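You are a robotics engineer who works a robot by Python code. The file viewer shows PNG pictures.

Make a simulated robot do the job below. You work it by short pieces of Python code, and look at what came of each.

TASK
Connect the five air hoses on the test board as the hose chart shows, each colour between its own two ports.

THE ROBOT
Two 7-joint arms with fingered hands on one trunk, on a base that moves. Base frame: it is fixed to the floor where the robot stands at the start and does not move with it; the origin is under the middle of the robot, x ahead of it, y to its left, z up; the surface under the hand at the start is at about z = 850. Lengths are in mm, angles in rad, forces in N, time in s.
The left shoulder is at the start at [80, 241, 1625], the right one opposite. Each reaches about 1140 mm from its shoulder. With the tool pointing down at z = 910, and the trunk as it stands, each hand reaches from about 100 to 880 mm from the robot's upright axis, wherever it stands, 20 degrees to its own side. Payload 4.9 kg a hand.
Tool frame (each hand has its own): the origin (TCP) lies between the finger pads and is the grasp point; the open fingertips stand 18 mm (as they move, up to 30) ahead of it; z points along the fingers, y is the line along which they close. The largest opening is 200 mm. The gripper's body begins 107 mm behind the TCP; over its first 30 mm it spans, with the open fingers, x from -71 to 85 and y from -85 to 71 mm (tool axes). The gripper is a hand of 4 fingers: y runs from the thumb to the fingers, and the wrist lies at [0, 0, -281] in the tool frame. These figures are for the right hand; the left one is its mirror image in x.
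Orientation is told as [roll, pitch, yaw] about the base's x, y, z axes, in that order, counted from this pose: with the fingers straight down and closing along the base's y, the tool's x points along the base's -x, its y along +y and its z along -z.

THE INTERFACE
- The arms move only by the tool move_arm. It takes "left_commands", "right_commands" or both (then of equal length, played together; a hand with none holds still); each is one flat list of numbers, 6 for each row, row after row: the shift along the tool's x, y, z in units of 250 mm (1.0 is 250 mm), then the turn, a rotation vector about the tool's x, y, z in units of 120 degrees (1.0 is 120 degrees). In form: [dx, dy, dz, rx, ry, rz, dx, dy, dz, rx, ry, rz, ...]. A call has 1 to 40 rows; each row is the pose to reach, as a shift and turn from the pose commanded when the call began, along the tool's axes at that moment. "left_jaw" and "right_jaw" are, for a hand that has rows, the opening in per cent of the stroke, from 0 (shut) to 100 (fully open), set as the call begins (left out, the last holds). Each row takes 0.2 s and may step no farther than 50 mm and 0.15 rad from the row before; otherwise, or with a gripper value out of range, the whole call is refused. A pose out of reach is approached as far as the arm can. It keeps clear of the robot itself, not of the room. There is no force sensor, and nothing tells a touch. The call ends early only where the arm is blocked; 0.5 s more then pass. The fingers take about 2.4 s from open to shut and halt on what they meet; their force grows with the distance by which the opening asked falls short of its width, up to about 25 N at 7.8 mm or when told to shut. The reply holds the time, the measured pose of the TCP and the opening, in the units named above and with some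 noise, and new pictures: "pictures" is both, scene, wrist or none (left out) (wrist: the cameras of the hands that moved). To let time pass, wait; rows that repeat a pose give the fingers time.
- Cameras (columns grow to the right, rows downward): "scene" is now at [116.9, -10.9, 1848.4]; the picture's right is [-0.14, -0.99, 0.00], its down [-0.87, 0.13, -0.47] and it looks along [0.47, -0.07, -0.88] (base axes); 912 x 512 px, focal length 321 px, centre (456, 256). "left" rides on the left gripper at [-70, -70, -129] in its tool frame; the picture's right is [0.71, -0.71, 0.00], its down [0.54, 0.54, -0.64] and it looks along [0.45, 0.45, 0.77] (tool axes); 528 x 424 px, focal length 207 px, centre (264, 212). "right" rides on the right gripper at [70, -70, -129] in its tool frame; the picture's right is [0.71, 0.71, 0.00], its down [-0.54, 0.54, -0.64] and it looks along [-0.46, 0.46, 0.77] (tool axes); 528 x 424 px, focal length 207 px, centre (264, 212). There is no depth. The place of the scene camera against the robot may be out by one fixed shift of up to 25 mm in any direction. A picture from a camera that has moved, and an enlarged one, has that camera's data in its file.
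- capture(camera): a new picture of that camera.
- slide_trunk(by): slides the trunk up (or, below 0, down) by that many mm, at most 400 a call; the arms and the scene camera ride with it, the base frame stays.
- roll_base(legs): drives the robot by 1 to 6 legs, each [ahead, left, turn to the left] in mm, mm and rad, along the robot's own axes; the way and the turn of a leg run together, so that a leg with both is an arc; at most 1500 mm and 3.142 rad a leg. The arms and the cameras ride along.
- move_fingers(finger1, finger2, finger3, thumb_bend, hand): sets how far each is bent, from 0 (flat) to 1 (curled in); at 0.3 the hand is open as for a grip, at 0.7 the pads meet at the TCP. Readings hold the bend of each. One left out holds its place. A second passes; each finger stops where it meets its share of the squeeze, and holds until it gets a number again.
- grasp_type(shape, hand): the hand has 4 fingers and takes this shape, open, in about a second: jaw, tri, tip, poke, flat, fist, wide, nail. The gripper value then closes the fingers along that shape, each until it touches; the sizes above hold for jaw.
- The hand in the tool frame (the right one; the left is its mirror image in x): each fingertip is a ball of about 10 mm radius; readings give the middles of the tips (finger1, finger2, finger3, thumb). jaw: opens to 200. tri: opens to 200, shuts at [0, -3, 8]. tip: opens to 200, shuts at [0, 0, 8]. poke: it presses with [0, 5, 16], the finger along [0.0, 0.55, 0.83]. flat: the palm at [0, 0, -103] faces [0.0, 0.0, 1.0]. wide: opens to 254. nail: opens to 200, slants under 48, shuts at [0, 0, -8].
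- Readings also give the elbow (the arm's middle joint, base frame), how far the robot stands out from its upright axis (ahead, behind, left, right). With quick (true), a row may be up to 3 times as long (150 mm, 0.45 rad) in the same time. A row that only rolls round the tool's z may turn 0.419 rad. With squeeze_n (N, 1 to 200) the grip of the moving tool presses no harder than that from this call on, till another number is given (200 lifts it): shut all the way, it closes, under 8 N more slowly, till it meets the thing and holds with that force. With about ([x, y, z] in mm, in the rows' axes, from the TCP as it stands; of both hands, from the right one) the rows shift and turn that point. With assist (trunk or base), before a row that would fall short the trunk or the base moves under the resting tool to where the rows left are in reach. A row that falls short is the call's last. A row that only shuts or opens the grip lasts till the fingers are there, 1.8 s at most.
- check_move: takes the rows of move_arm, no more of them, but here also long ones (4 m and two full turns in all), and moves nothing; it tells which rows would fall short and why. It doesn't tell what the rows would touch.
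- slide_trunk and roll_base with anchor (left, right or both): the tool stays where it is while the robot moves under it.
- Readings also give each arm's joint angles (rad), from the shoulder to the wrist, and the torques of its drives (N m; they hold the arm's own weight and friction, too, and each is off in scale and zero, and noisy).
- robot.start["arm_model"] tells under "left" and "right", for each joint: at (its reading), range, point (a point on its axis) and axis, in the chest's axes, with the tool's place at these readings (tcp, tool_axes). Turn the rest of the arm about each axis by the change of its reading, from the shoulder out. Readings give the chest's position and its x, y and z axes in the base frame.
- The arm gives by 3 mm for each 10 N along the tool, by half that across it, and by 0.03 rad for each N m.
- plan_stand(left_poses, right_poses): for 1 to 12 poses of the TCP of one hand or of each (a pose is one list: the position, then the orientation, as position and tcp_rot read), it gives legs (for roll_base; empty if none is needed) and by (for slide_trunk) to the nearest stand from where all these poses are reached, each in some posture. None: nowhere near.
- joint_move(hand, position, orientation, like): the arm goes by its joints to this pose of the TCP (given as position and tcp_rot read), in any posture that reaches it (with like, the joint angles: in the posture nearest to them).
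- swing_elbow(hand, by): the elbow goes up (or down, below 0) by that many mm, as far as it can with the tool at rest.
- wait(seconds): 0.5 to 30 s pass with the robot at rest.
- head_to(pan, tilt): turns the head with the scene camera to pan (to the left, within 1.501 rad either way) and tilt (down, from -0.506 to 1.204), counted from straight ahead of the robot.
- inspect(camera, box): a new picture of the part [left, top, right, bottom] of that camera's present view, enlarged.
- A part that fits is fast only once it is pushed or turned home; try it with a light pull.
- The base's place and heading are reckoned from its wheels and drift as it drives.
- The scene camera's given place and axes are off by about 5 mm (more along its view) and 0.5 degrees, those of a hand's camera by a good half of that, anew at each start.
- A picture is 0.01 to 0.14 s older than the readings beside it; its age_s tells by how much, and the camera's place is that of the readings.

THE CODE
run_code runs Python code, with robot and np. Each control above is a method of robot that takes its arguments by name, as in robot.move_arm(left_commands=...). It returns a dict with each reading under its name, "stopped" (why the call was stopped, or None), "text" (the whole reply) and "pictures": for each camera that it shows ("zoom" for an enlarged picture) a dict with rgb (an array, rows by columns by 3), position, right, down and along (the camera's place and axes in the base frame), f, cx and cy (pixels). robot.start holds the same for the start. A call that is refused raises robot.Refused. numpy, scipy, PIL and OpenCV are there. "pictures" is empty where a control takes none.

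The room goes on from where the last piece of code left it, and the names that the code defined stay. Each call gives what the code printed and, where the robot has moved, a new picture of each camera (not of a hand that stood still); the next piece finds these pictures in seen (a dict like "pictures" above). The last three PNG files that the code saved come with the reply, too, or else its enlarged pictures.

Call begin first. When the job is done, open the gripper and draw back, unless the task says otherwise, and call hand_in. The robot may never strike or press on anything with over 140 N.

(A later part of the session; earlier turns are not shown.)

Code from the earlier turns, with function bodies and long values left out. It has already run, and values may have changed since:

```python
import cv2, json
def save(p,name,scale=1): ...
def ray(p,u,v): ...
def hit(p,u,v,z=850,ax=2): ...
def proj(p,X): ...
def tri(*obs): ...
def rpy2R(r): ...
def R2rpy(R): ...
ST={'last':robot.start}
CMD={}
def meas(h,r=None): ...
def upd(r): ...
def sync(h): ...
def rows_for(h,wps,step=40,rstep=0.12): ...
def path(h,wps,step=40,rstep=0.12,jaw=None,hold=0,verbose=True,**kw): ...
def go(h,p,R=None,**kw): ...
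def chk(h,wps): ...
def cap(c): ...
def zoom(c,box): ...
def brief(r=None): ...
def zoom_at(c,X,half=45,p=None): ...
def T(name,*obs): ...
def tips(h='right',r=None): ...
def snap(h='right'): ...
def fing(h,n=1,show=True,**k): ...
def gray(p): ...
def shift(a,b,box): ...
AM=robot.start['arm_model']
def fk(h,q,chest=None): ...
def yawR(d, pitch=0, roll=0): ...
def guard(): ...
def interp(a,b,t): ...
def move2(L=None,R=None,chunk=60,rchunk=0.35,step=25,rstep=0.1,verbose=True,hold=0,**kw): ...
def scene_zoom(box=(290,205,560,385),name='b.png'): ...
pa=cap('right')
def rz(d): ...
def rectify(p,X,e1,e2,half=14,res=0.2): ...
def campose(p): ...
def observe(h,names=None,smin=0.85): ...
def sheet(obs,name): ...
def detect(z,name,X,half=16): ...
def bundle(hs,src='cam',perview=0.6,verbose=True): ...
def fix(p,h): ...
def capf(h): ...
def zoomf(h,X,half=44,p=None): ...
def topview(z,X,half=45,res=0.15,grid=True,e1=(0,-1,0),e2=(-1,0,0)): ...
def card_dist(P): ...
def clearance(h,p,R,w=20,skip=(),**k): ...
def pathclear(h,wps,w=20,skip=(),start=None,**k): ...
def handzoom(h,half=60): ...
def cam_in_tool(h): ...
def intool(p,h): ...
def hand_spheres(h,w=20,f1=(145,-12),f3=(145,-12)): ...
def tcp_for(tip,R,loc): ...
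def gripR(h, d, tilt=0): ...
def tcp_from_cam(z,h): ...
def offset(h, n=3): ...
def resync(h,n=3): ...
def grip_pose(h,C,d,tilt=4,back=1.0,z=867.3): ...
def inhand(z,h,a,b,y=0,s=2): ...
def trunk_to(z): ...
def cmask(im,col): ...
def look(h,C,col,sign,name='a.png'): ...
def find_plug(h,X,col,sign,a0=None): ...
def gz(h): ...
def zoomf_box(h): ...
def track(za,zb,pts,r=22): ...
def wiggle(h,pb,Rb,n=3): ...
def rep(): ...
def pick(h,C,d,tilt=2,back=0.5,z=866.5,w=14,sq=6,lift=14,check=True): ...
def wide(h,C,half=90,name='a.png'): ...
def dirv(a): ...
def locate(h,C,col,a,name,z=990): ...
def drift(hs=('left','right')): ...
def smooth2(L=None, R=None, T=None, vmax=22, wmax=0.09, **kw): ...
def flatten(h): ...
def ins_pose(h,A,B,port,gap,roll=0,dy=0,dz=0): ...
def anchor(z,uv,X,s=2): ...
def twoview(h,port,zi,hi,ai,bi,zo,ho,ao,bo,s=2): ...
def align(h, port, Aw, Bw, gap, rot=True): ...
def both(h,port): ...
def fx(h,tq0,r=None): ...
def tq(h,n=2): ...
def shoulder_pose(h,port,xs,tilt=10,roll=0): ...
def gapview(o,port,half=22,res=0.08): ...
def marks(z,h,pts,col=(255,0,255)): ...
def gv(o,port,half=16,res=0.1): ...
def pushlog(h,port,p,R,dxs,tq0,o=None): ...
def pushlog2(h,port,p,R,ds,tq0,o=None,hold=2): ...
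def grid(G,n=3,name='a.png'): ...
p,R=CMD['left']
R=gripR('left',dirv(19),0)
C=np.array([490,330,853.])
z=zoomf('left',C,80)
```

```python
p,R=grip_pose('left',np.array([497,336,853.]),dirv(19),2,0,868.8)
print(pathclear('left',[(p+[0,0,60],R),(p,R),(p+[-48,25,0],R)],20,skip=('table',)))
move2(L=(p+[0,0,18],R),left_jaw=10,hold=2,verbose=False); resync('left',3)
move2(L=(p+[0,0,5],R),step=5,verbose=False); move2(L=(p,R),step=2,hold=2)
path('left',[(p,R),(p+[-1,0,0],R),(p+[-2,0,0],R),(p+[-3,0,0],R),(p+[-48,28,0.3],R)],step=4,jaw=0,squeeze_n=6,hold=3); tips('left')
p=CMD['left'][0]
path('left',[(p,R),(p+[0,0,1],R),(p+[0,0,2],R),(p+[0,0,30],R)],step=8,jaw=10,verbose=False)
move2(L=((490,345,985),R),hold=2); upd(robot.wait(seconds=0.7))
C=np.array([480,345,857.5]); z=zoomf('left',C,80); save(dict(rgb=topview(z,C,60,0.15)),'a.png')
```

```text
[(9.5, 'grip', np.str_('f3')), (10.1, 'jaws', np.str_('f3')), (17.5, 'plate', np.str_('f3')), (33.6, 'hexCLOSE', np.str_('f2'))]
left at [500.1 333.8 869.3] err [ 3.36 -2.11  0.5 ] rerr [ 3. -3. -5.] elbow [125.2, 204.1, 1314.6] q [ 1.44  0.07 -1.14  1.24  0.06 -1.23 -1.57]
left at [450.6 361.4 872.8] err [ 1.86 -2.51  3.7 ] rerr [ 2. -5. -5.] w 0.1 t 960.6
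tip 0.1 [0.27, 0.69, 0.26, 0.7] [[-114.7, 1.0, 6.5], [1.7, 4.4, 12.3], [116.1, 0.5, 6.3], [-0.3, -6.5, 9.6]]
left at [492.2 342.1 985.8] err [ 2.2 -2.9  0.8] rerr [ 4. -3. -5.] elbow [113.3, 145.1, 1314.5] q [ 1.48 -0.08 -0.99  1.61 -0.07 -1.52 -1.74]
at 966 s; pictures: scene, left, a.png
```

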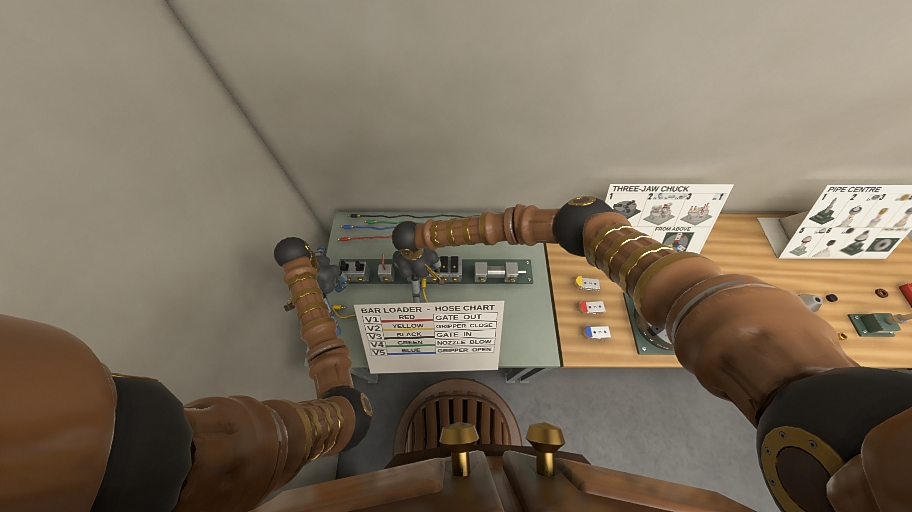

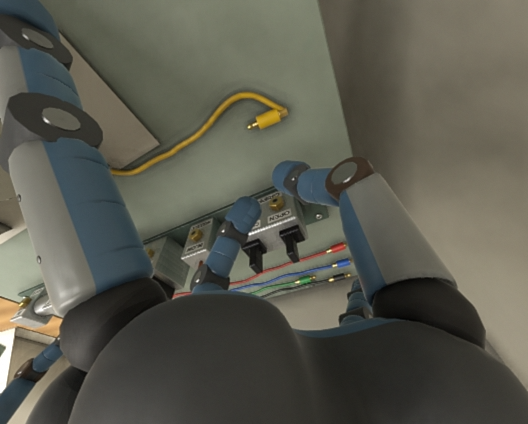

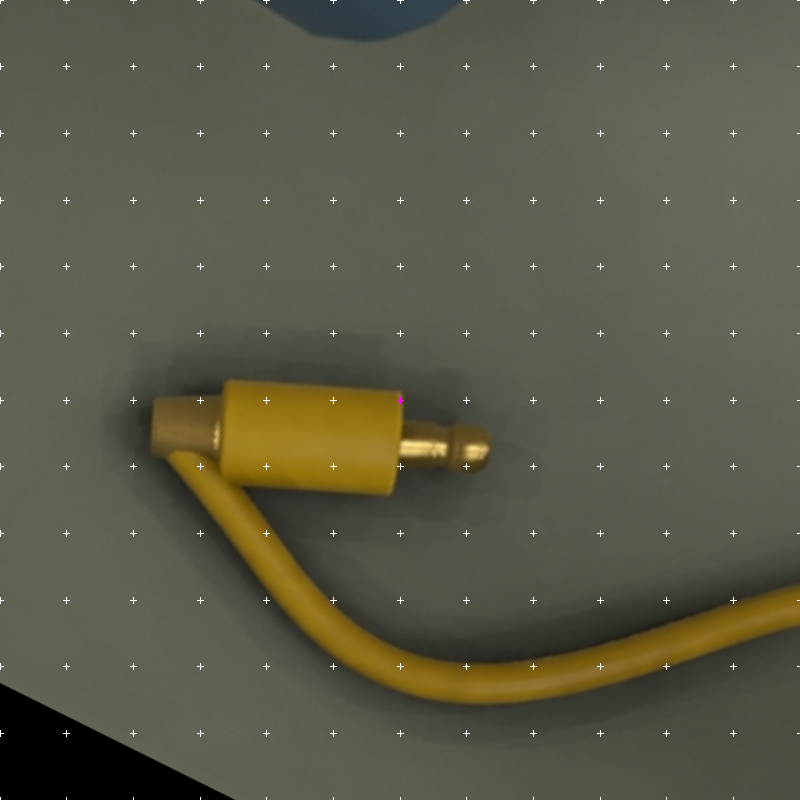

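```python
move2(L=((480,350,1000),gripR('left',dirv(87),0)),hold=1)
C,d=locate('left',(474.5,358.3),'yellow',87,'a.png')
p,R=grip_pose('left',C,d,0,4,866.5); print(pathclear('left',[(p+[0,0,22],R),(p+[0,0,1.5],R)],24))
R2=gripR('left',dirv(180),0); print(pathclear('left',[(p+[0,0,15],R),(np.array([480,340,882.]),R2)],14,f1=(115,6),f3=(115,6),start=(p+[0,0,15],R)))
```

```text
left at [ 479.8  347.4 1001.4] err [-0.2 -2.6  1.4] rerr [ 3. -4. -1.] elbow [114.4, 144.1, 1314.3] q [ 1.52 -0.09 -1.    1.65 -0.08 -1.6  -0.57]
left yellow centre [474.88 359.93 857.5 ] dir 86.5 score 0.85
[(-0.5, 'table', np.str_('f2')), (16.0, 'hexOPEN', np.str_('f2')), (16.4, 'leftwall', np.str_('f3')), (22.4, 'grip', np.str_('f2'))]
[(-11.6, 'grip', np.str_('f1')), (-11.1, 'hexCLOSE', np.str_('f1')), (-10.7, 'jaws', np.str_('f1')), (-0.4, 'hexOPEN', np.str_('f1'))]
at 971 s; pictures: scene, left, a.png
```

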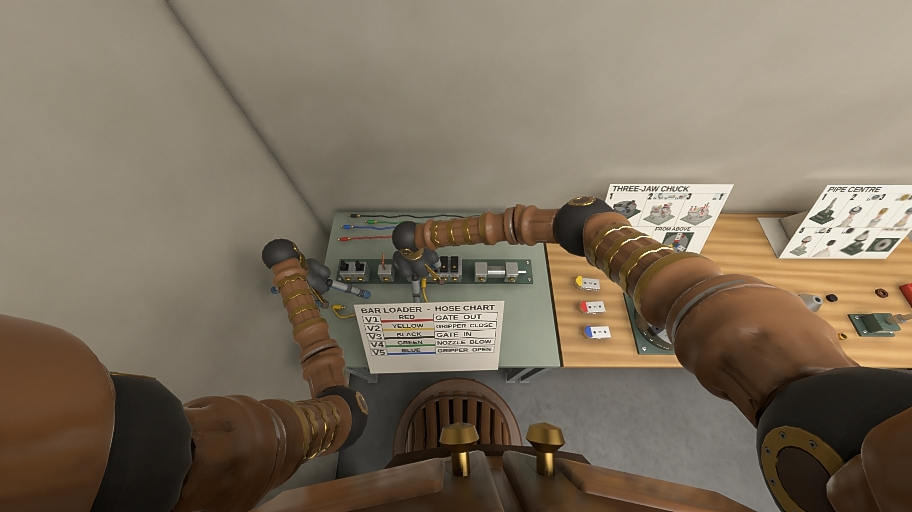

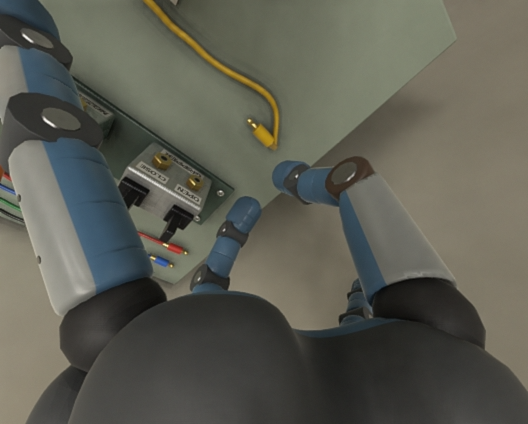

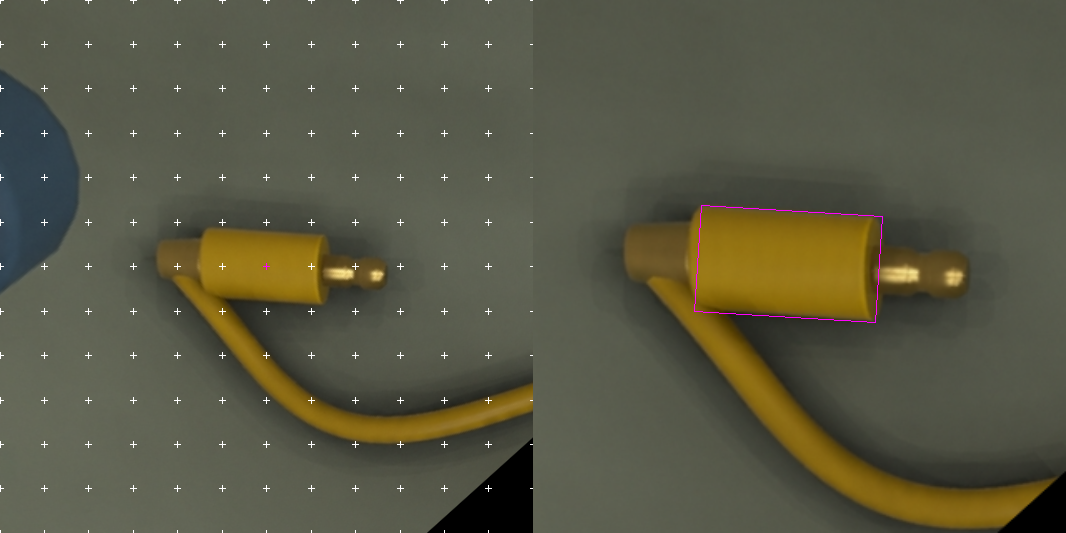

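```python
p,R=pick('left',C,d,tilt=0,back=4,w=11,lift=14)
save(gz('left'),'a.png')
R2=gripR('left',dirv(180),0); pa=np.array([428,374,882.])
print(pathclear('left',[(pa,R),(pa,R2)],14,f1=(115,6),f3=(115,6)))
```

```text
[(-0.5, 'table', np.str_('f2')), (16.4, 'leftwall', np.str_('f3')), (16.7, 'hexOPEN', np.str_('f2')), (23.2, 'grip', np.str_('f2'))]
left at [473.2 355.7 873.9] err [-1.43 -0.23  7.4 ] rerr [ 2. 12.  2.] elbow [120.9, 204.6, 1313.1] q [ 1.4   0.06 -1.02  1.24  0.04 -1.28 -0.46]
tip 8.0 [0.16, 0.71, 0.17, 0.66] [[-129.2, 0.5, 0.5], [0.7, 7.3, 8.1], [129.0, 0.8, -0.9], [0.1, -21.0, 8.3]]
Traceback (most recent call last):
  File "code100", line 2, in <module>
    p,R=pick('left',C,d,tilt=0,back=4,w=11,lift=14)
        ~~~~^^^^^^^^^^^^^^^^^^^^^^^^^^^^^^^^^^^^^^^
  File "code58", line 10, in pick
    if not 9<wd<15.5: save(za,'c.png'); raise RuntimeError('width %s'%wd)
                                        ^^^^^^^^^^^^^^^^^^^^^^^^^^^^^^^^^
RuntimeError: width 8.0
at 981 s; pictures: scene, left, c.png
```

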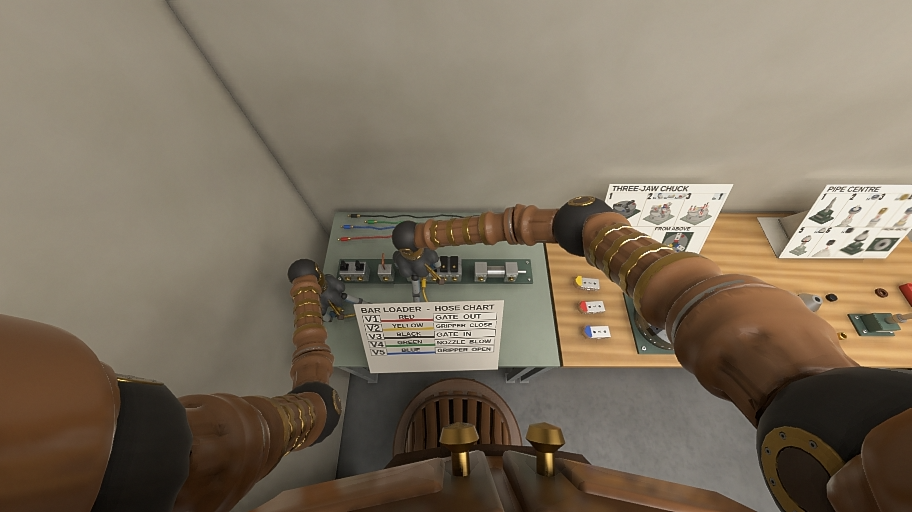

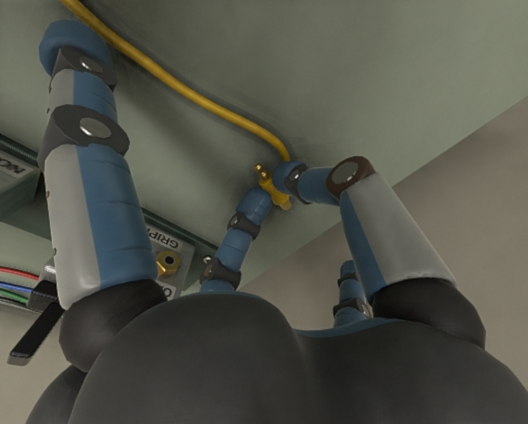

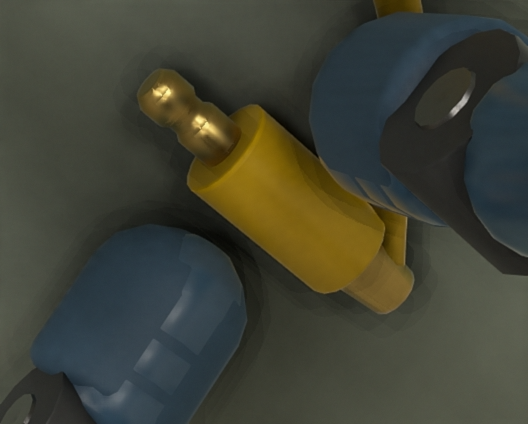

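```python
p,R=CMD['left']
path('left',[(p+[0,0,4],R),(p+[0,0,6],R),(p+[0,0,8],R),(p+[0,0,30],R)],step=8,jaw=11,squeeze_n=30,verbose=False)
C,d=locate('left',(474.5,358.3),'yellow',87,'a.png')
```

```text
left yellow centre [471.62 360.93 857.5 ] dir 74.0 score 0.83
at 987 s; pictures: scene, left, a.png
```

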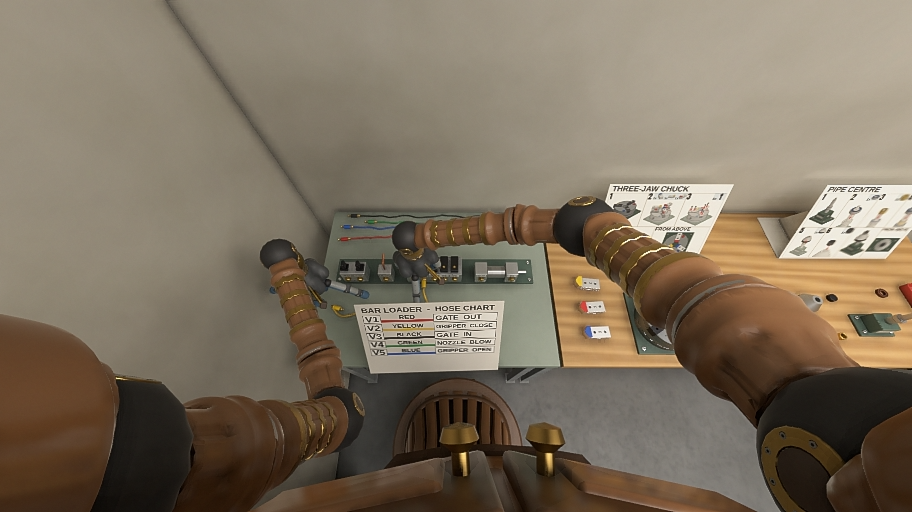

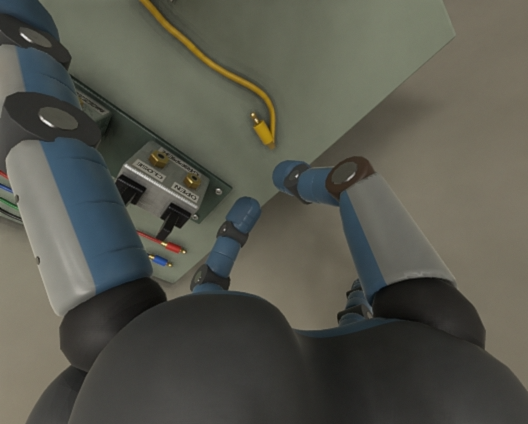

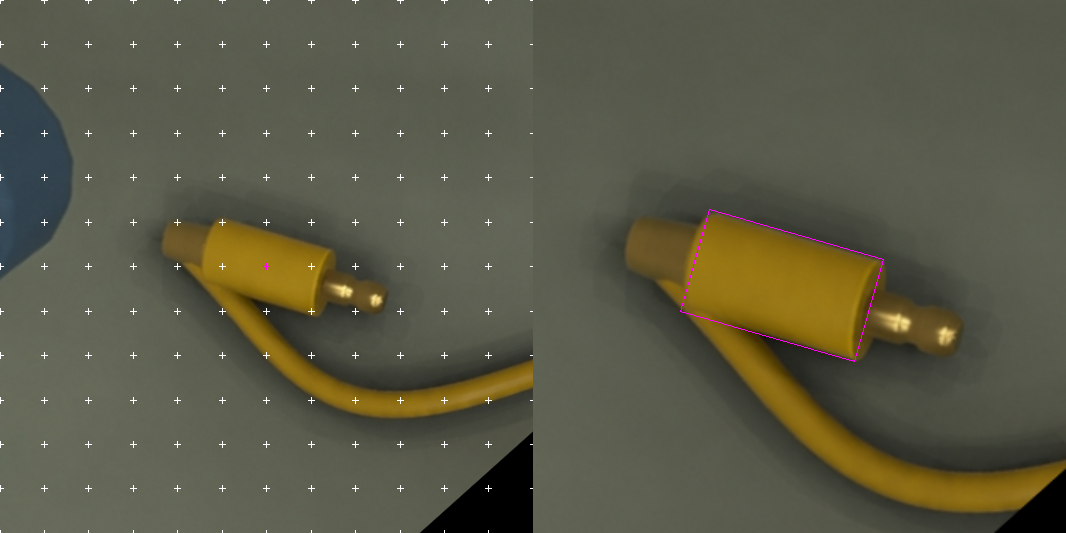

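```python
def f2path(yaw,pts,half,z=869.6):
    R=yawR(yaw); return [(np.array([x,y,z])-R@[0,half,0],R) for x,y in pts]
pts=[(456,321),(454.5,332),(470,335),(488,337),(500,345)]
for yaw in (-90,-105,-120):
    w=f2path(yaw,pts,35); print(yaw,pathclear('left',[(w[0][0]+[0,0,120],w[0][1])]+w,50,skip=('table',),start=(w[0][0]+[0,0,120],w[0][1])),[np.round(a[0]-a[1]@[0,35,0]) for a in w[::4]])
```

```text
-90 [(12.9, 'hexOPEN', np.str_('f2')), (13.0, 'card', np.str_('cam')), (21.4, 'grip', np.str_('f2')), (32.8, 'jaws', np.str_('f2'))] [array([386., 321., 870.]), array([430., 345., 870.])]
-105 [(9.9, 'card', np.str_('f1')), (12.2, 'hexOPEN', np.str_('f2')), (22.7, 'grip', np.str_('f2')), (33.4, 'leftwall', np.str_('f3'))] [array([388., 339., 870.]), array([432., 363., 870.])]
-120 [(-4.5, 'card', np.str_('f1')), (16.0, 'hexOPEN', np.str_('f2')), (26.7, 'grip', np.str_('f2')), (31.6, 'hexCLOSE', np.str_('f2'))] [array([395., 356., 870.]), array([439., 380., 870.])]
at 987 s; pictures: none, as the robot has not moved
```

```python
w=f2path(-96,pts[:4]+[(496,342)],35); p,R=w[0]
move2(L=(p+[0,0,110],R),left_jaw=25,verbose=False); move2(L=(p+[0,0,18],R),hold=2,verbose=False); resync('left',3); tips('left')
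move2(L=(p+[0,0,5],R),step=5,verbose=False); move2(L=(p,R),step=2,hold=2)
path('left',w[1:3],step=3,hold=1); save(capf('left'),'b.png',2)
path('left',w[3:],step=3,hold=1); save(capf('left'),'c.png',2)
p=CMD['left'][0]; path('left',[(p+[-3,-3,3],R),(p+[-3,-3,40],R)],step=8,verbose=False)
move2(L=((485,355,990),R),left_jaw=11,hold=2,verbose=False); upd(robot.wait(seconds=0.7))
C=np.array([485,355,857.5]); z=zoomf('left',C,80); save(dict(rgb=topview(z,C,60,0.15)),'a.png')
```

```text
tip 47.5 [0.0, 0.6, 0.0, 0.61] [[-145.3, -0.8, -12.9], [0.1, 34.4, 8.6], [146.0, -0.3, -13.2], [-0.4, -33.8, 9.6]]
left at [421.4 324.6 868.7] err [ 0.21 -0.06 -0.9 ] rerr [-0. -2. -1.] elbow [107.4, 101.6, 1315.3] q [ 1.51 -0.2  -0.84  1.4  -0.15 -1.26 -0.74]
left at [436.5 339.6 868.9] err [ 1.31  0.94 -0.7 ] rerr [-0. -2. -1.] w 51.3 t 997.0
left at [461.4 346.3 870.2] err [0.21 0.64 0.6 ] rerr [-0. -2. -1.] w 49.5 t 1000.0
at 1004 s; pictures: scene, left, b.png, c.png, a.png
```

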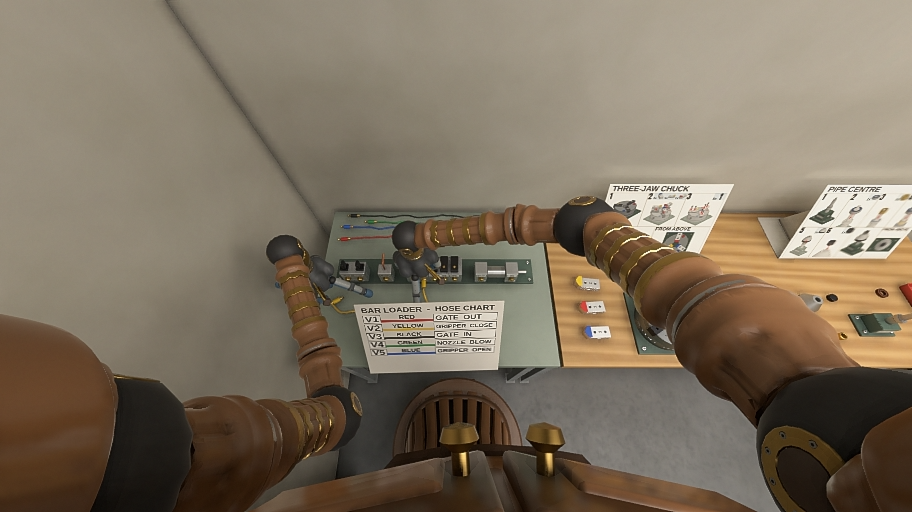

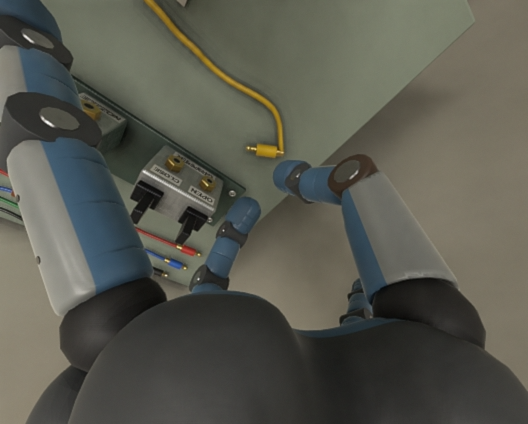

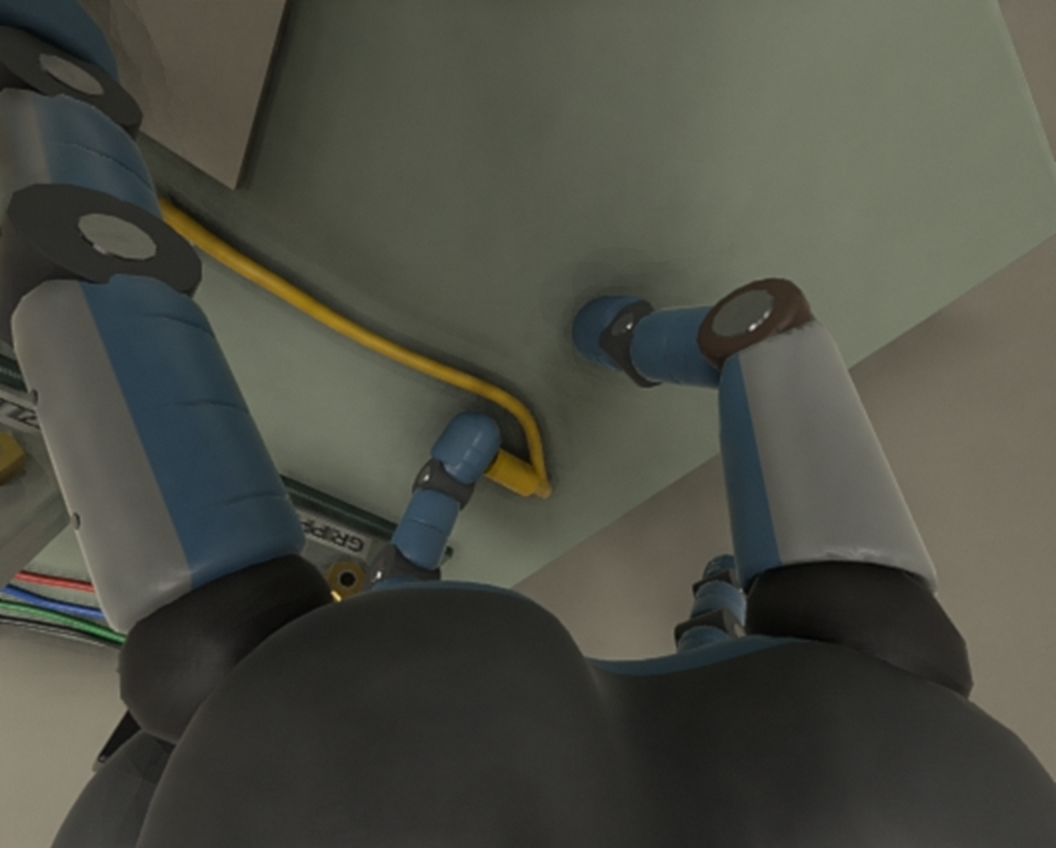

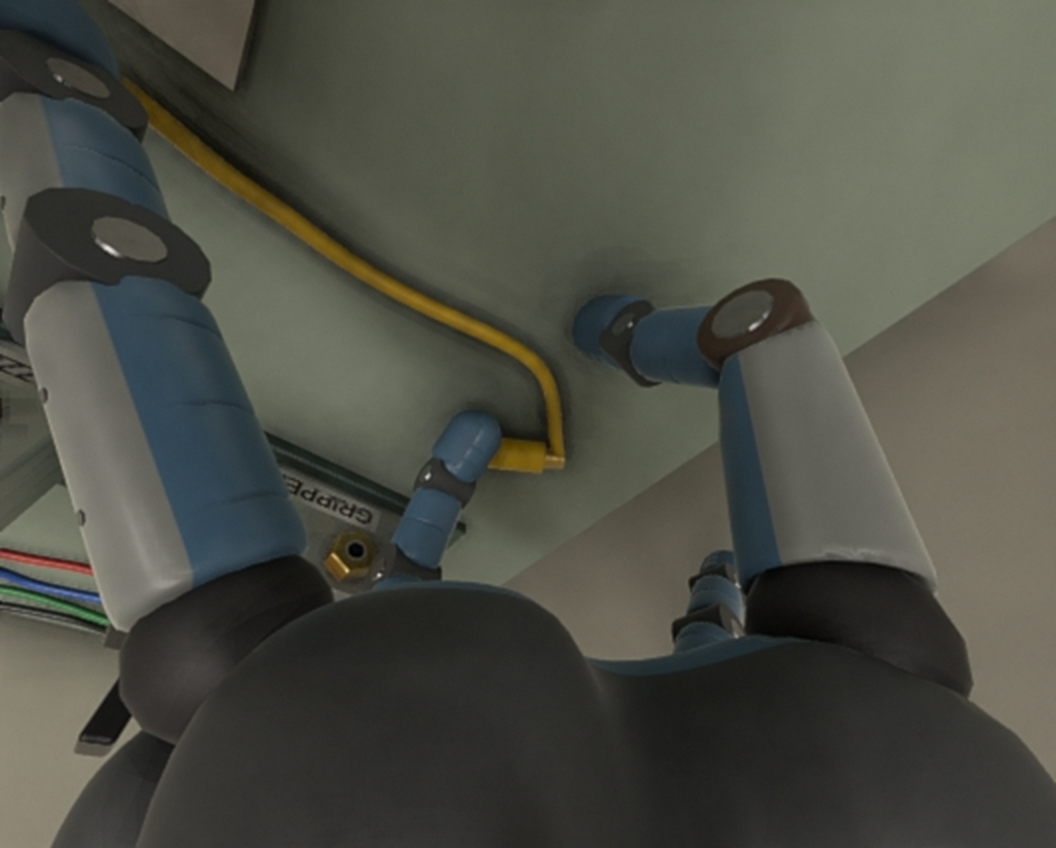

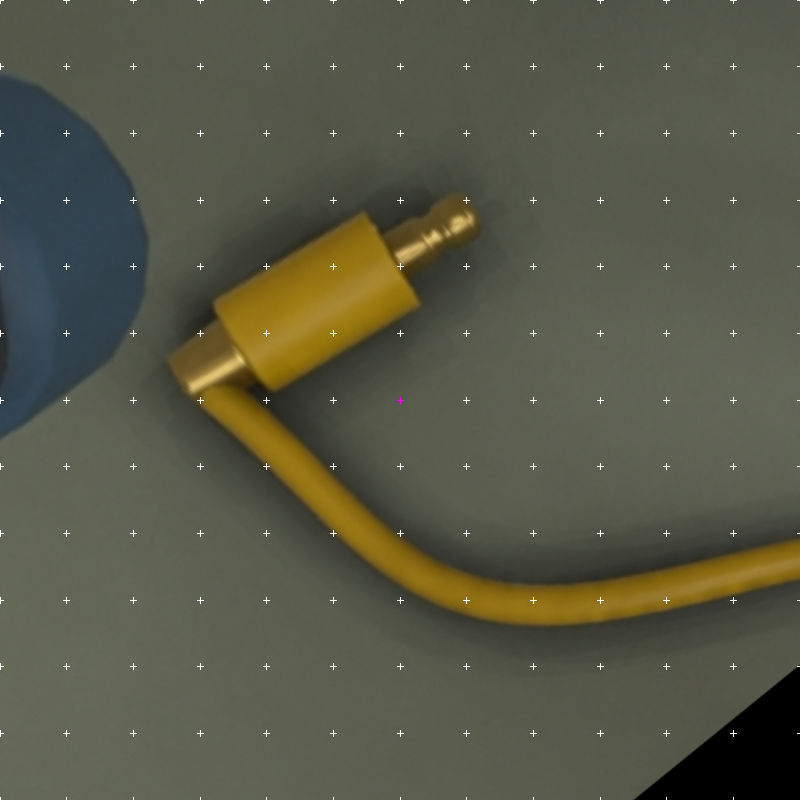

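```python
C,d,im=find_plug('left',(499.8,367.5),'yellow',1,a0=-58)
for a in (-58,-50,-45):
    p,R=grip_pose('left',C,dirv(a),2,2,866.5)
    print(a,pathclear('left',[(p+[0,0,1.5],R)],24,start=(p+[0,0,120],R)))
p,R=grip_pose('left',C,d,2,2,866.5)
chk('left',[((495,355,990),yawR(-150)),((495,360,990),yawR(-200)),(p+[0,0,120],R),(p,R)])
```

```text
left yellow centre [499.93 367.12 857.5 ] dir -57.5 score 0.86
-58 [(-5.9, 'grip', np.str_('f3')), (-1.8, 'hexCLOSE', np.str_('f3')), (-0.5, 'table', np.str_('f2')), (7.2, 'jaws', np.str_('f3'))]
-50 [(-12.2, 'grip', np.str_('f3')), (-10.4, 'jaws', np.str_('f3')), (-4.5, 'hexCLOSE', np.str_('f3')), (-0.5, 'table', np.str_('f2'))]
-45 [(-12.6, 'grip', np.str_('f3')), (-12.0, 'jaws', np.str_('f3')), (-0.5, 'table', np.str_('f2')), (1.8, 'hexCLOSE', np.str_('f3'))]
every row is in reach
left fingertips at the last pose, as now bent (base frame): [[422.0, 492.0, 875.0], [482.0, 357.0, 859.0], [577.0, 246.0, 886.0], [517.0, 380.0, 859.0]]
at 1004 s; pictures: scene, 1343_zoom.png
```

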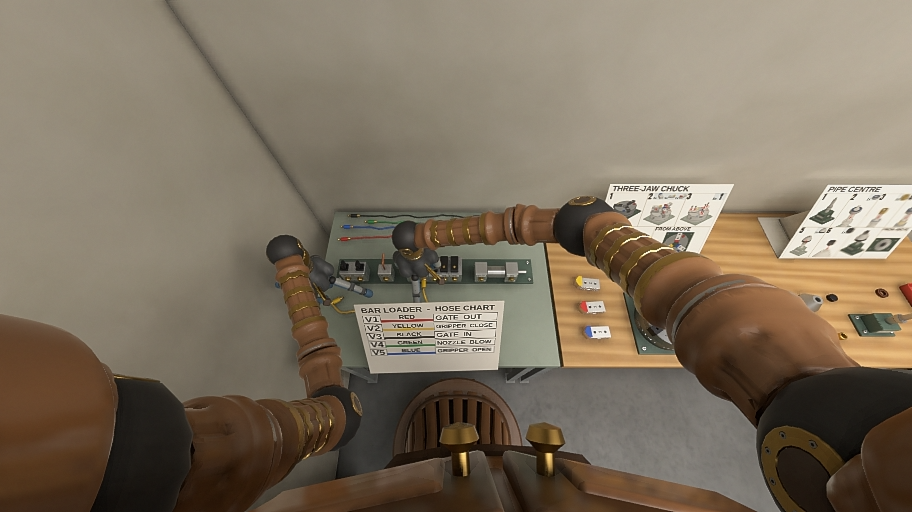

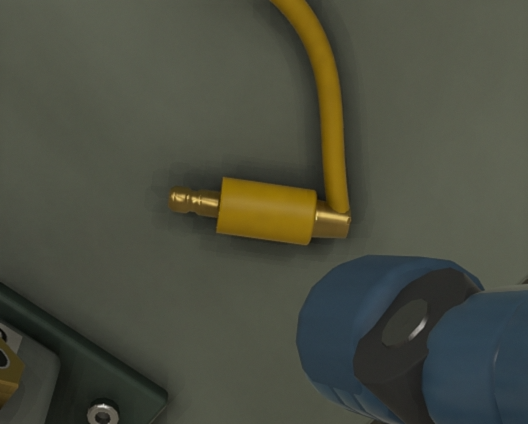

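```python
for a in (-64,-67,-70):
    p,R=grip_pose('left',C,dirv(a),3,2,866.5)
    print(a,pathclear('left',[(p+[0,0,1.5],R)],24,start=(p+[0,0,120],R),skip=('table',)),clearance('left',p,R,14,f1=(116,6),f3=(116,6),skip=('table',))[:2])
p,R=grip_pose('left',C,dirv(-67),3,2,866.5)
r=chk('left',[((495,355,990),yawR(-150)),((495,360,990),yawR(-200)),(p+[0,0,120],R),(p,R)])
```

```text
-64 [(6.1, 'hexCLOSE', np.str_('f3')), (7.8, 'grip', np.str_('f3')), (20.1, 'plate', np.str_('f3')), (20.5, 'jaws', np.str_('f3'))] [(3.9, 'hexCLOSE', np.str_('f3')), (11.5, 'plate', np.str_('f3'))]
-67 [(11.3, 'hexCLOSE', np.str_('f3')), (14.3, 'grip', np.str_('f3')), (21.2, 'noz', np.str_('f3')), (22.5, 'plate', np.str_('f3'))] [(9.3, 'hexCLOSE', np.str_('f3')), (16.5, 'plate', np.str_('f3'))]
-70 [(16.8, 'hexCLOSE', np.str_('f3')), (20.9, 'grip', np.str_('f3')), (21.4, 'leftwall', np.str_('f1')), (23.9, 'noz', np.str_('f3'))] [(14.9, 'hexCLOSE', np.str_('f3')), (21.8, 'plate', np.str_('f3'))]
every row is in reach
left fingertips at the last pose, as now bent (base frame): [[443.0, 503.0, 872.0], [480.0, 361.0, 859.0], [555.0, 235.0, 888.0], [519.0, 377.0, 859.0]]
at 1004 s; pictures: scene
```

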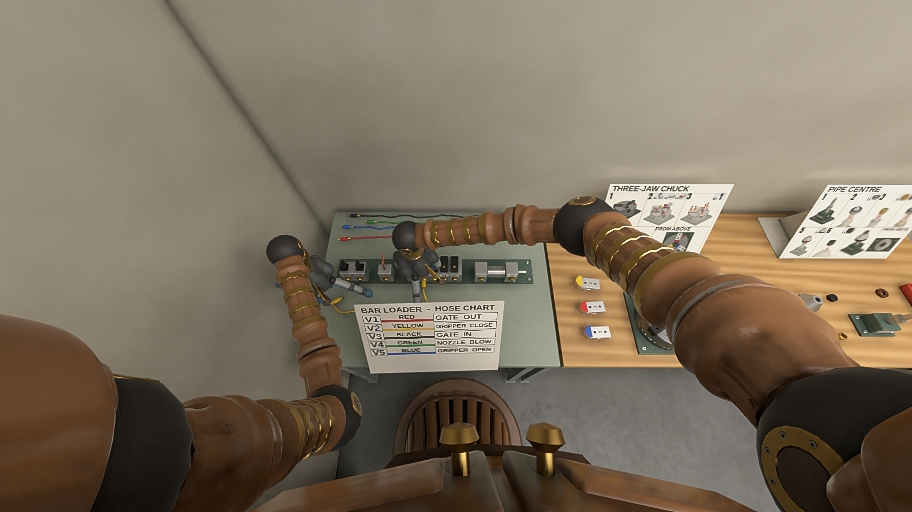

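```python
move2(L=((490,350,1010),yawR(-170)),verbose=False); move2(L=((495,358,1010),yawR(-215)),rchunk=0.25); move2(L=((498,360,1000),yawR(-245)),rchunk=0.15)
C,d=locate('left',C,'yellow',-65,'a.png'); brief()
```

```text
left at [ 495.   356.8 1009.1] err [ 0.  -1.2 -0.9] rerr [ 0.  0. -1.] elbow [114.6, 176.8, 1308.8] q [ 1.3  -0.01 -0.85  1.63 -0.   -1.62 -2.63]
STOPPED stopped in row 2 (left hand): the arm was blocked; the commanded pose is now the measured one
left [ 499.1  357.2 1000.6]
Traceback (most recent call last):
  File "code106", line 2, in <module>
    move2(L=((490,350,1010),yawR(-170)),verbose=False); move2(L=((495,358,1010),yawR(-215)),rchunk=0.25); move2(L=((498,360,1000),yawR(-245)),rchunk=0.15)
                                                                                                          ~~~~~^^^^^^^^^^^^^^^^^^^^^^^^^^^^^^^^^^^^^^^^^^^
  File "code17", line 38, in move2
    raise RuntimeError('stopped')
RuntimeError: stopped
at 1021 s; pictures: scene, left
```

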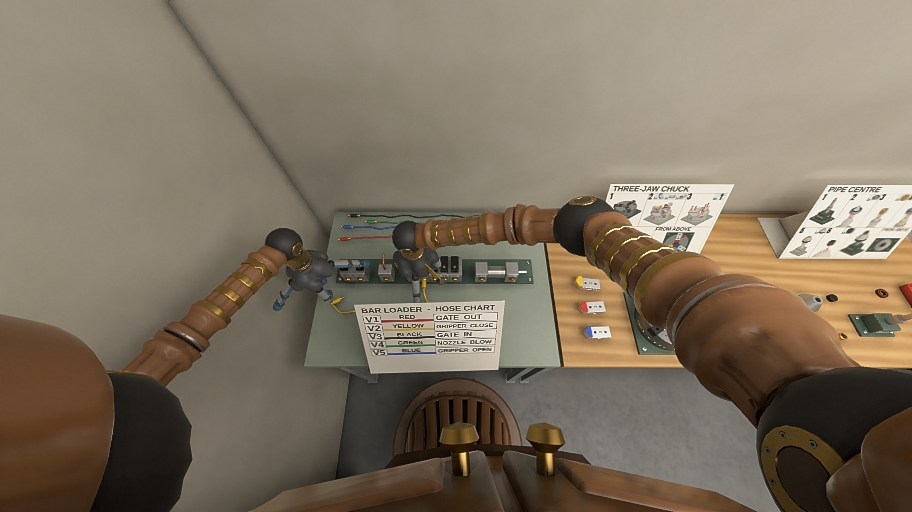

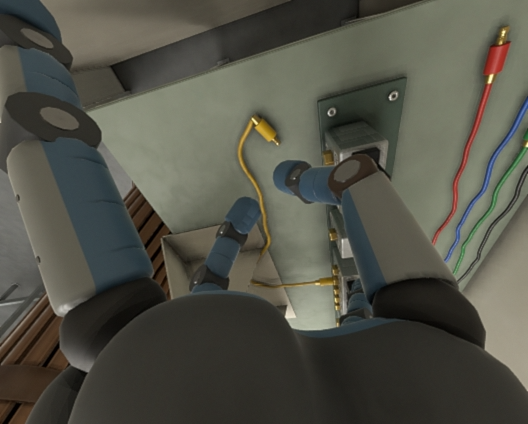

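```python
print(ST['last']['text']); upd(robot.wait(seconds=0.5)); brief(); print(ST['last']['left_joint angles'],ST['last']['left_joint torques'])
```

```text
clock: 1020.6
left_position: [499.1, 357.2, 1000.6]
left_tcp_rot: [0.002, -0.004, 2.104]
left_gripper_width: 24.1
left_shape: tip
left_bend: [0.0, 0.66, 0.0, 0.65]
left_fingertips: [[-144.7, 0.1, -13.4], [-0.8, 21.1, 7.6], [146.6, -0.2, -13.5], [-0.7, -21.0, 7.9]]
left_joint angles: [1.562, 0.78, -2.012, 1.606, 0.717, -1.292, -2.25]
left_joint torques: [-0.91, 19.17, 10.83, 6.65, -0.29, -0.29, 0.22]
left_elbow: [117.1, 462.2, 1431.0]
right_position: [561.9, 55.1, 999.4]
right_tcp_rot: [0.003, -0.14, 0.002]
right_gripper_width: 22.4
right_shape: tip
right_bend: [0.0, 0.66, 0.0, 0.65]
right_fingertips: [[142.5, 0.4, -11.1], [0.4, 21.2, 9.0], [-146.4, 0.4, -14.8], [0.4, -21.1, 7.8]]
right_joint angles: [0.065, 0.913, -1.878, 1.243, 0.827, -1.112, -0.087]
right_joint torques: [1.27, 28.12, 7.19, 10.22, -0.18, 0.03, -0.18]
right_elbow: [427.2, -304.2, 1478.4]
left joints allow a turn about the tool's z of: [1.222, -5.934]
trunk travel left (down, up): [-776.0, 64.0]
robot x, y, heading: [1.8, -81.1, -0.001]
stands out: [719.0, 300.0, 636.0, 320.0]
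chest position: [6.2, -75.3, 1759.1]
chest axes: [[1.0, -0.0009, -0.0039], [0.0009, 1.0, -0.0022], [0.0039, 0.0022, 1.0]]
head pan, tilt: [-0.002, 1.101]
stopped in row 2 (left hand): the arm was blocked; the commanded pose is now the measured one
left_elbow [123.0, 463.0, 1426.8]; right_elbow [427.2, -304.2, 1478.4]; stands out [718.0, 300.0, 636.0, 320.0]; robot x, y, heading [1.8, -81.1, -0.001]; chest position [6.0, -74.8, 1758.8]; 
[1.564, 0.78, -2.012, 1.607, 0.717, -1.292, -2.25] [-1.75, 18.93, 11.72, 6.38, -0.16, -0.21, 0.14]
at 1021 s; pictures: scene
```

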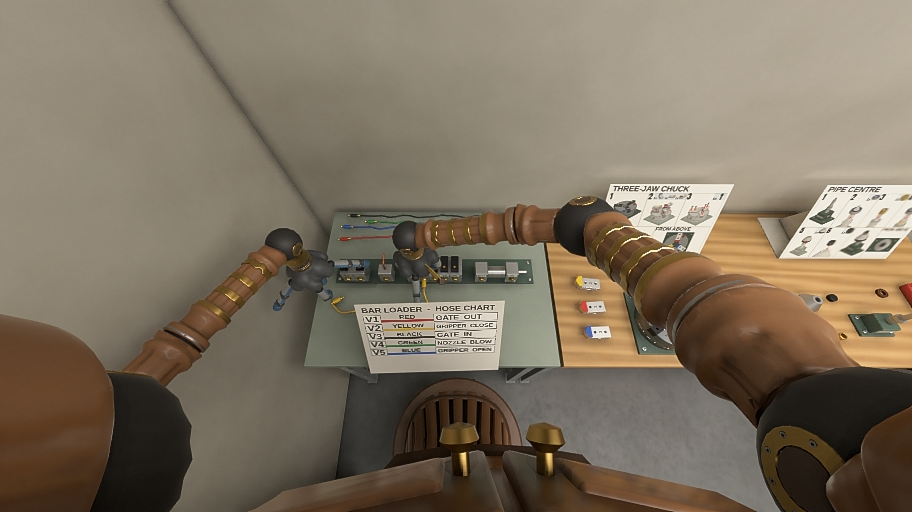

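```python
r=upd(robot.swing_elbow(hand='left',by=-55)); print(r['stopped'],r['left_elbow'],r['left_joint angles'],r['stands out'])
upd(robot.wait(seconds=0.5)); sync('left'); print(CMD['left'][0], ST['last']['left_joint torques'])
```

```text
None [88.8, 393.2, 1373.4] [1.703, 0.559, -1.871, 1.606, 0.532, -1.442, -2.464] [718.0, 300.0, 579.0, 321.0]
[ 497.7  357.9 1001.3] [-1.41, 15.15, 9.38, 8.44, -0.29, -0.25, 0.24]
at 1023 s; pictures: scene
```

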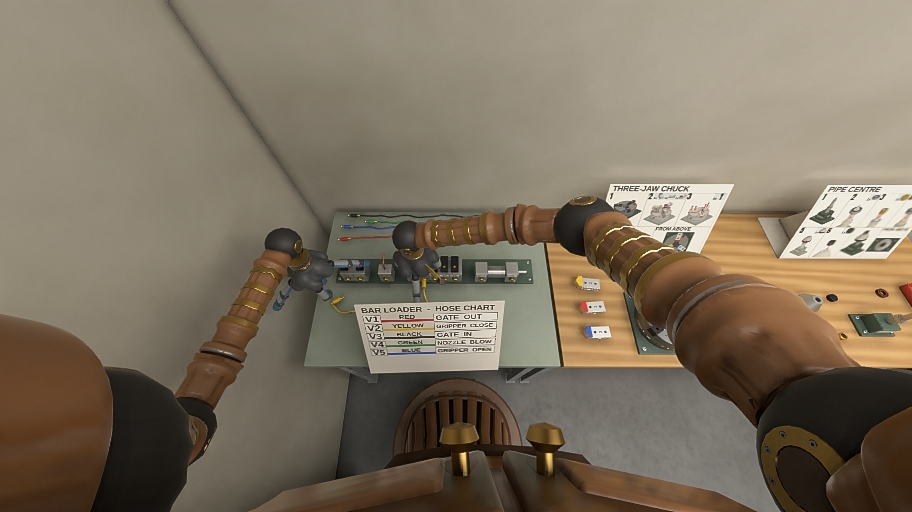

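```python
move2(L=((498,360,985),yawR(-245)),rchunk=0.04,chunk=8)
upd(robot.wait(seconds=0.7)); C,d,im=find_plug('left',C,'yellow',1,a0=-58)
z_=zoomf('left',C,80); t=cv2.resize(topview(z_,C,40,0.15),im.shape[1::-1]); save(dict(rgb=np.hstack([t,im])),'a.png')
```

```text
left at [498.7 361.6 984.4] err [ 0.7  1.6 -0.6] rerr [-0. -4.  6.] elbow [99.7, 420.6, 1391.5] q [ 1.64  0.64 -1.93  1.56  0.61 -1.34 -2.48]
left yellow centre [497.55 364.   857.5 ] dir -60.0 score 0.9
at 1026 s; pictures: scene, left, a.png
```

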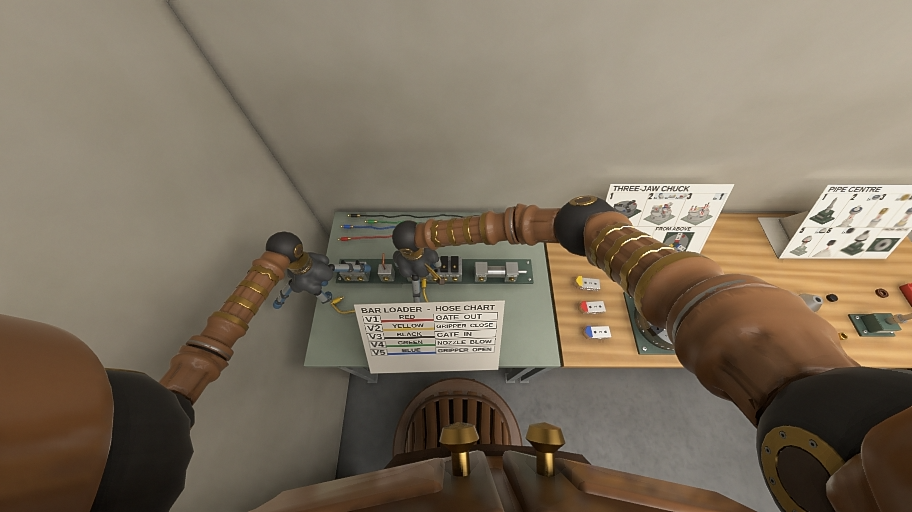

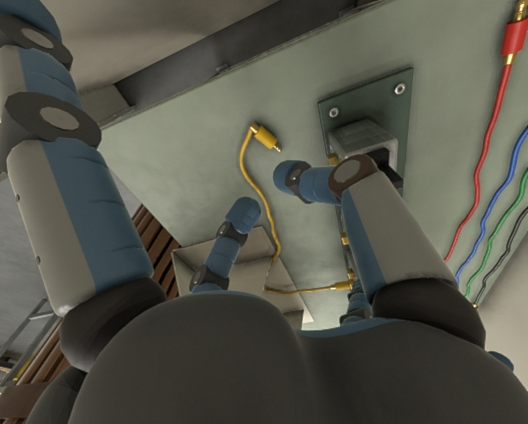

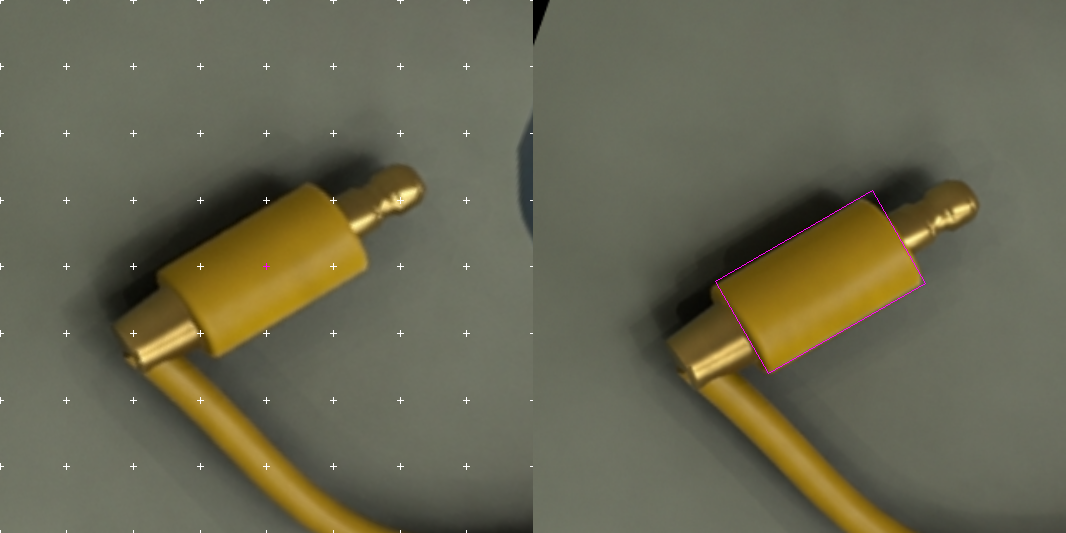

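```python
r=upd(robot.swing_elbow(hand='left',by=-22)); print(r['left_elbow'],r['left_joint angles'])
p,R=grip_pose('left',C,dirv(-63),2,0.5,866.5)
print(pathclear('left',[(p+[0,0,1.5],R)],24,start=(p+[0,0,120],R),skip=('table',)))
move2(L=(p+[0,0,80],R),chunk=15,rchunk=0.03,left_jaw=11); move2(L=(p+[0,0,22],R),chunk=15,hold=1); resync('left',3)
upd(robot.wait(seconds=0.5)); C2,d2,im=find_plug('left',C,'yellow',1,a0=-58); save(dict(rgb=im),'a.png'); save(gz('left'),'b.png')
```

```text
[93.8, 392.5, 1372.2] [1.693, 0.562, -1.876, 1.56, 0.539, -1.393, -2.564]
[(7.8, 'hexCLOSE', np.str_('f3')), (8.7, 'grip', np.str_('f3')), (16.9, 'noz', np.str_('f3')), (17.5, 'plate', np.str_('f3'))]
left at [497.4 365.5 946.4] err [ 0.2   0.81 -0.1 ] rerr [1. 0. 4.] elbow [107.0, 410.8, 1383.4] q [ 1.63  0.61 -1.92  1.45  0.63 -1.24 -2.51]
left at [497.  367.3 888.5] err [-0.2   2.61  0.  ] rerr [ 3. -3.  8.] elbow [126.4, 390.7, 1376.5] q [ 1.54  0.57 -1.88  1.25  0.63 -1.11 -2.56]
left yellow centre [493.43 371.88 857.5 ] dir -68.5 score 0.72
at 1034 s; pictures: scene, left, a.png, b.png
```

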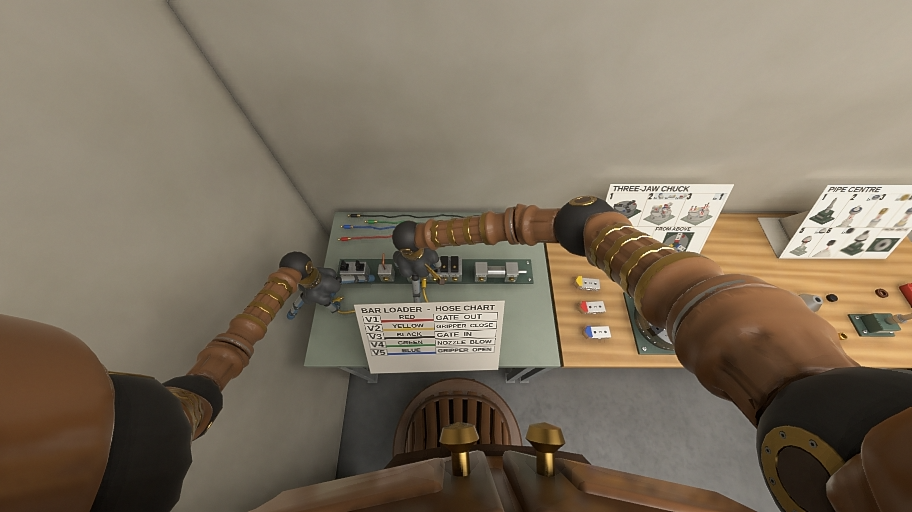

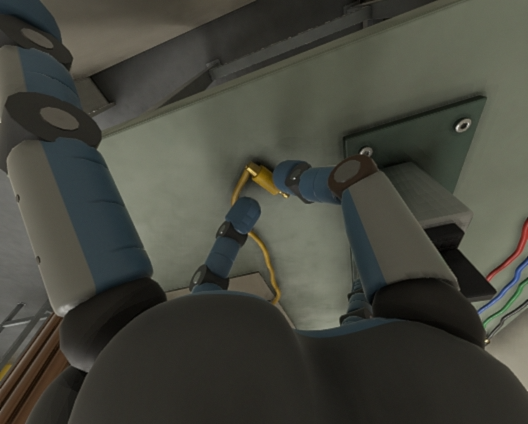

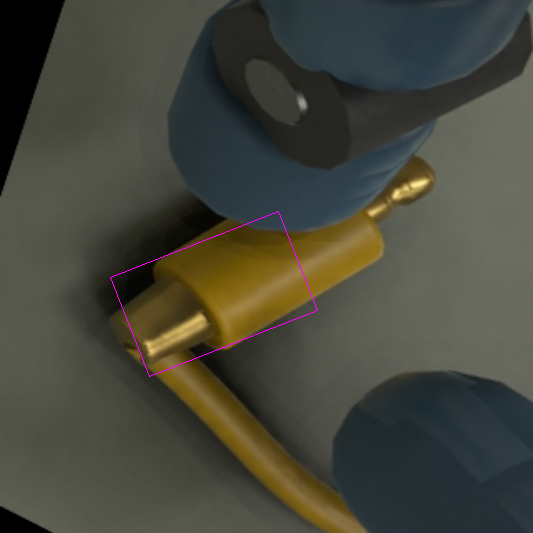

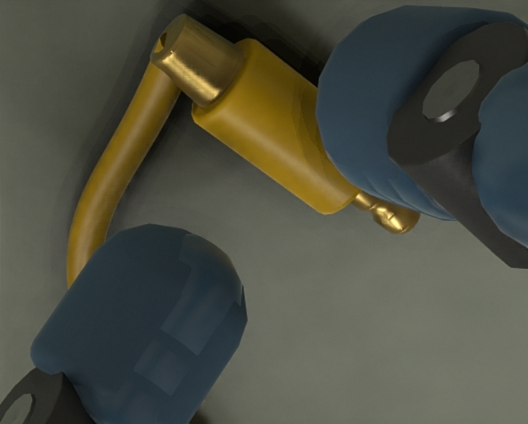

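```python
p=p+[0.5,-0.5,0]
move2(L=(p+[0,0,6],R),step=5,verbose=False); move2(L=(p,R),step=2,hold=2)
za=gz('left'); save(za,'a.png')
go('left',p,R,jaw=0,hold=7,squeeze_n=6,verbose=False); tips('left')
wd=ST['last']['left_gripper_width']; assert 9<wd<15.5
move2(L=(p+[0,0,14],R),step=3,hold=1); tips('left'); save(gz('left'),'b.png',2)
```

```text
left at [497.2 363.1 867. ] err [-0.5  -1.09  0.5 ] rerr [ 3. -2. -2.] elbow [139.4, 381.9, 1375.9] q [ 1.49  0.56 -1.86  1.18  0.64 -1.06 -2.58]
tip 13.3 [0.22, 0.69, 0.25, 0.67] [[-122.2, 0.1, 3.8], [-0.2, 14.3, 6.1], [117.7, -0.3, 4.7], [-0.3, -14.2, 7.4]]
left at [497.1 363.7 880.9] err [-0.6  -0.49  0.4 ] rerr [ 3.  0. -2.] elbow [130.7, 389.7, 1372.7] q [ 1.52  0.57 -1.88  1.23  0.63 -1.1  -2.56]
tip 12.9 [0.25, 0.69, 0.26, 0.68] [[-116.4, 0.5, 6.5], [-0.2, 14.3, 6.1], [115.5, 0.3, 7.2], [-0.2, -15.1, 8.2]]
at 1040 s; pictures: scene, left, a.png, b.png
```

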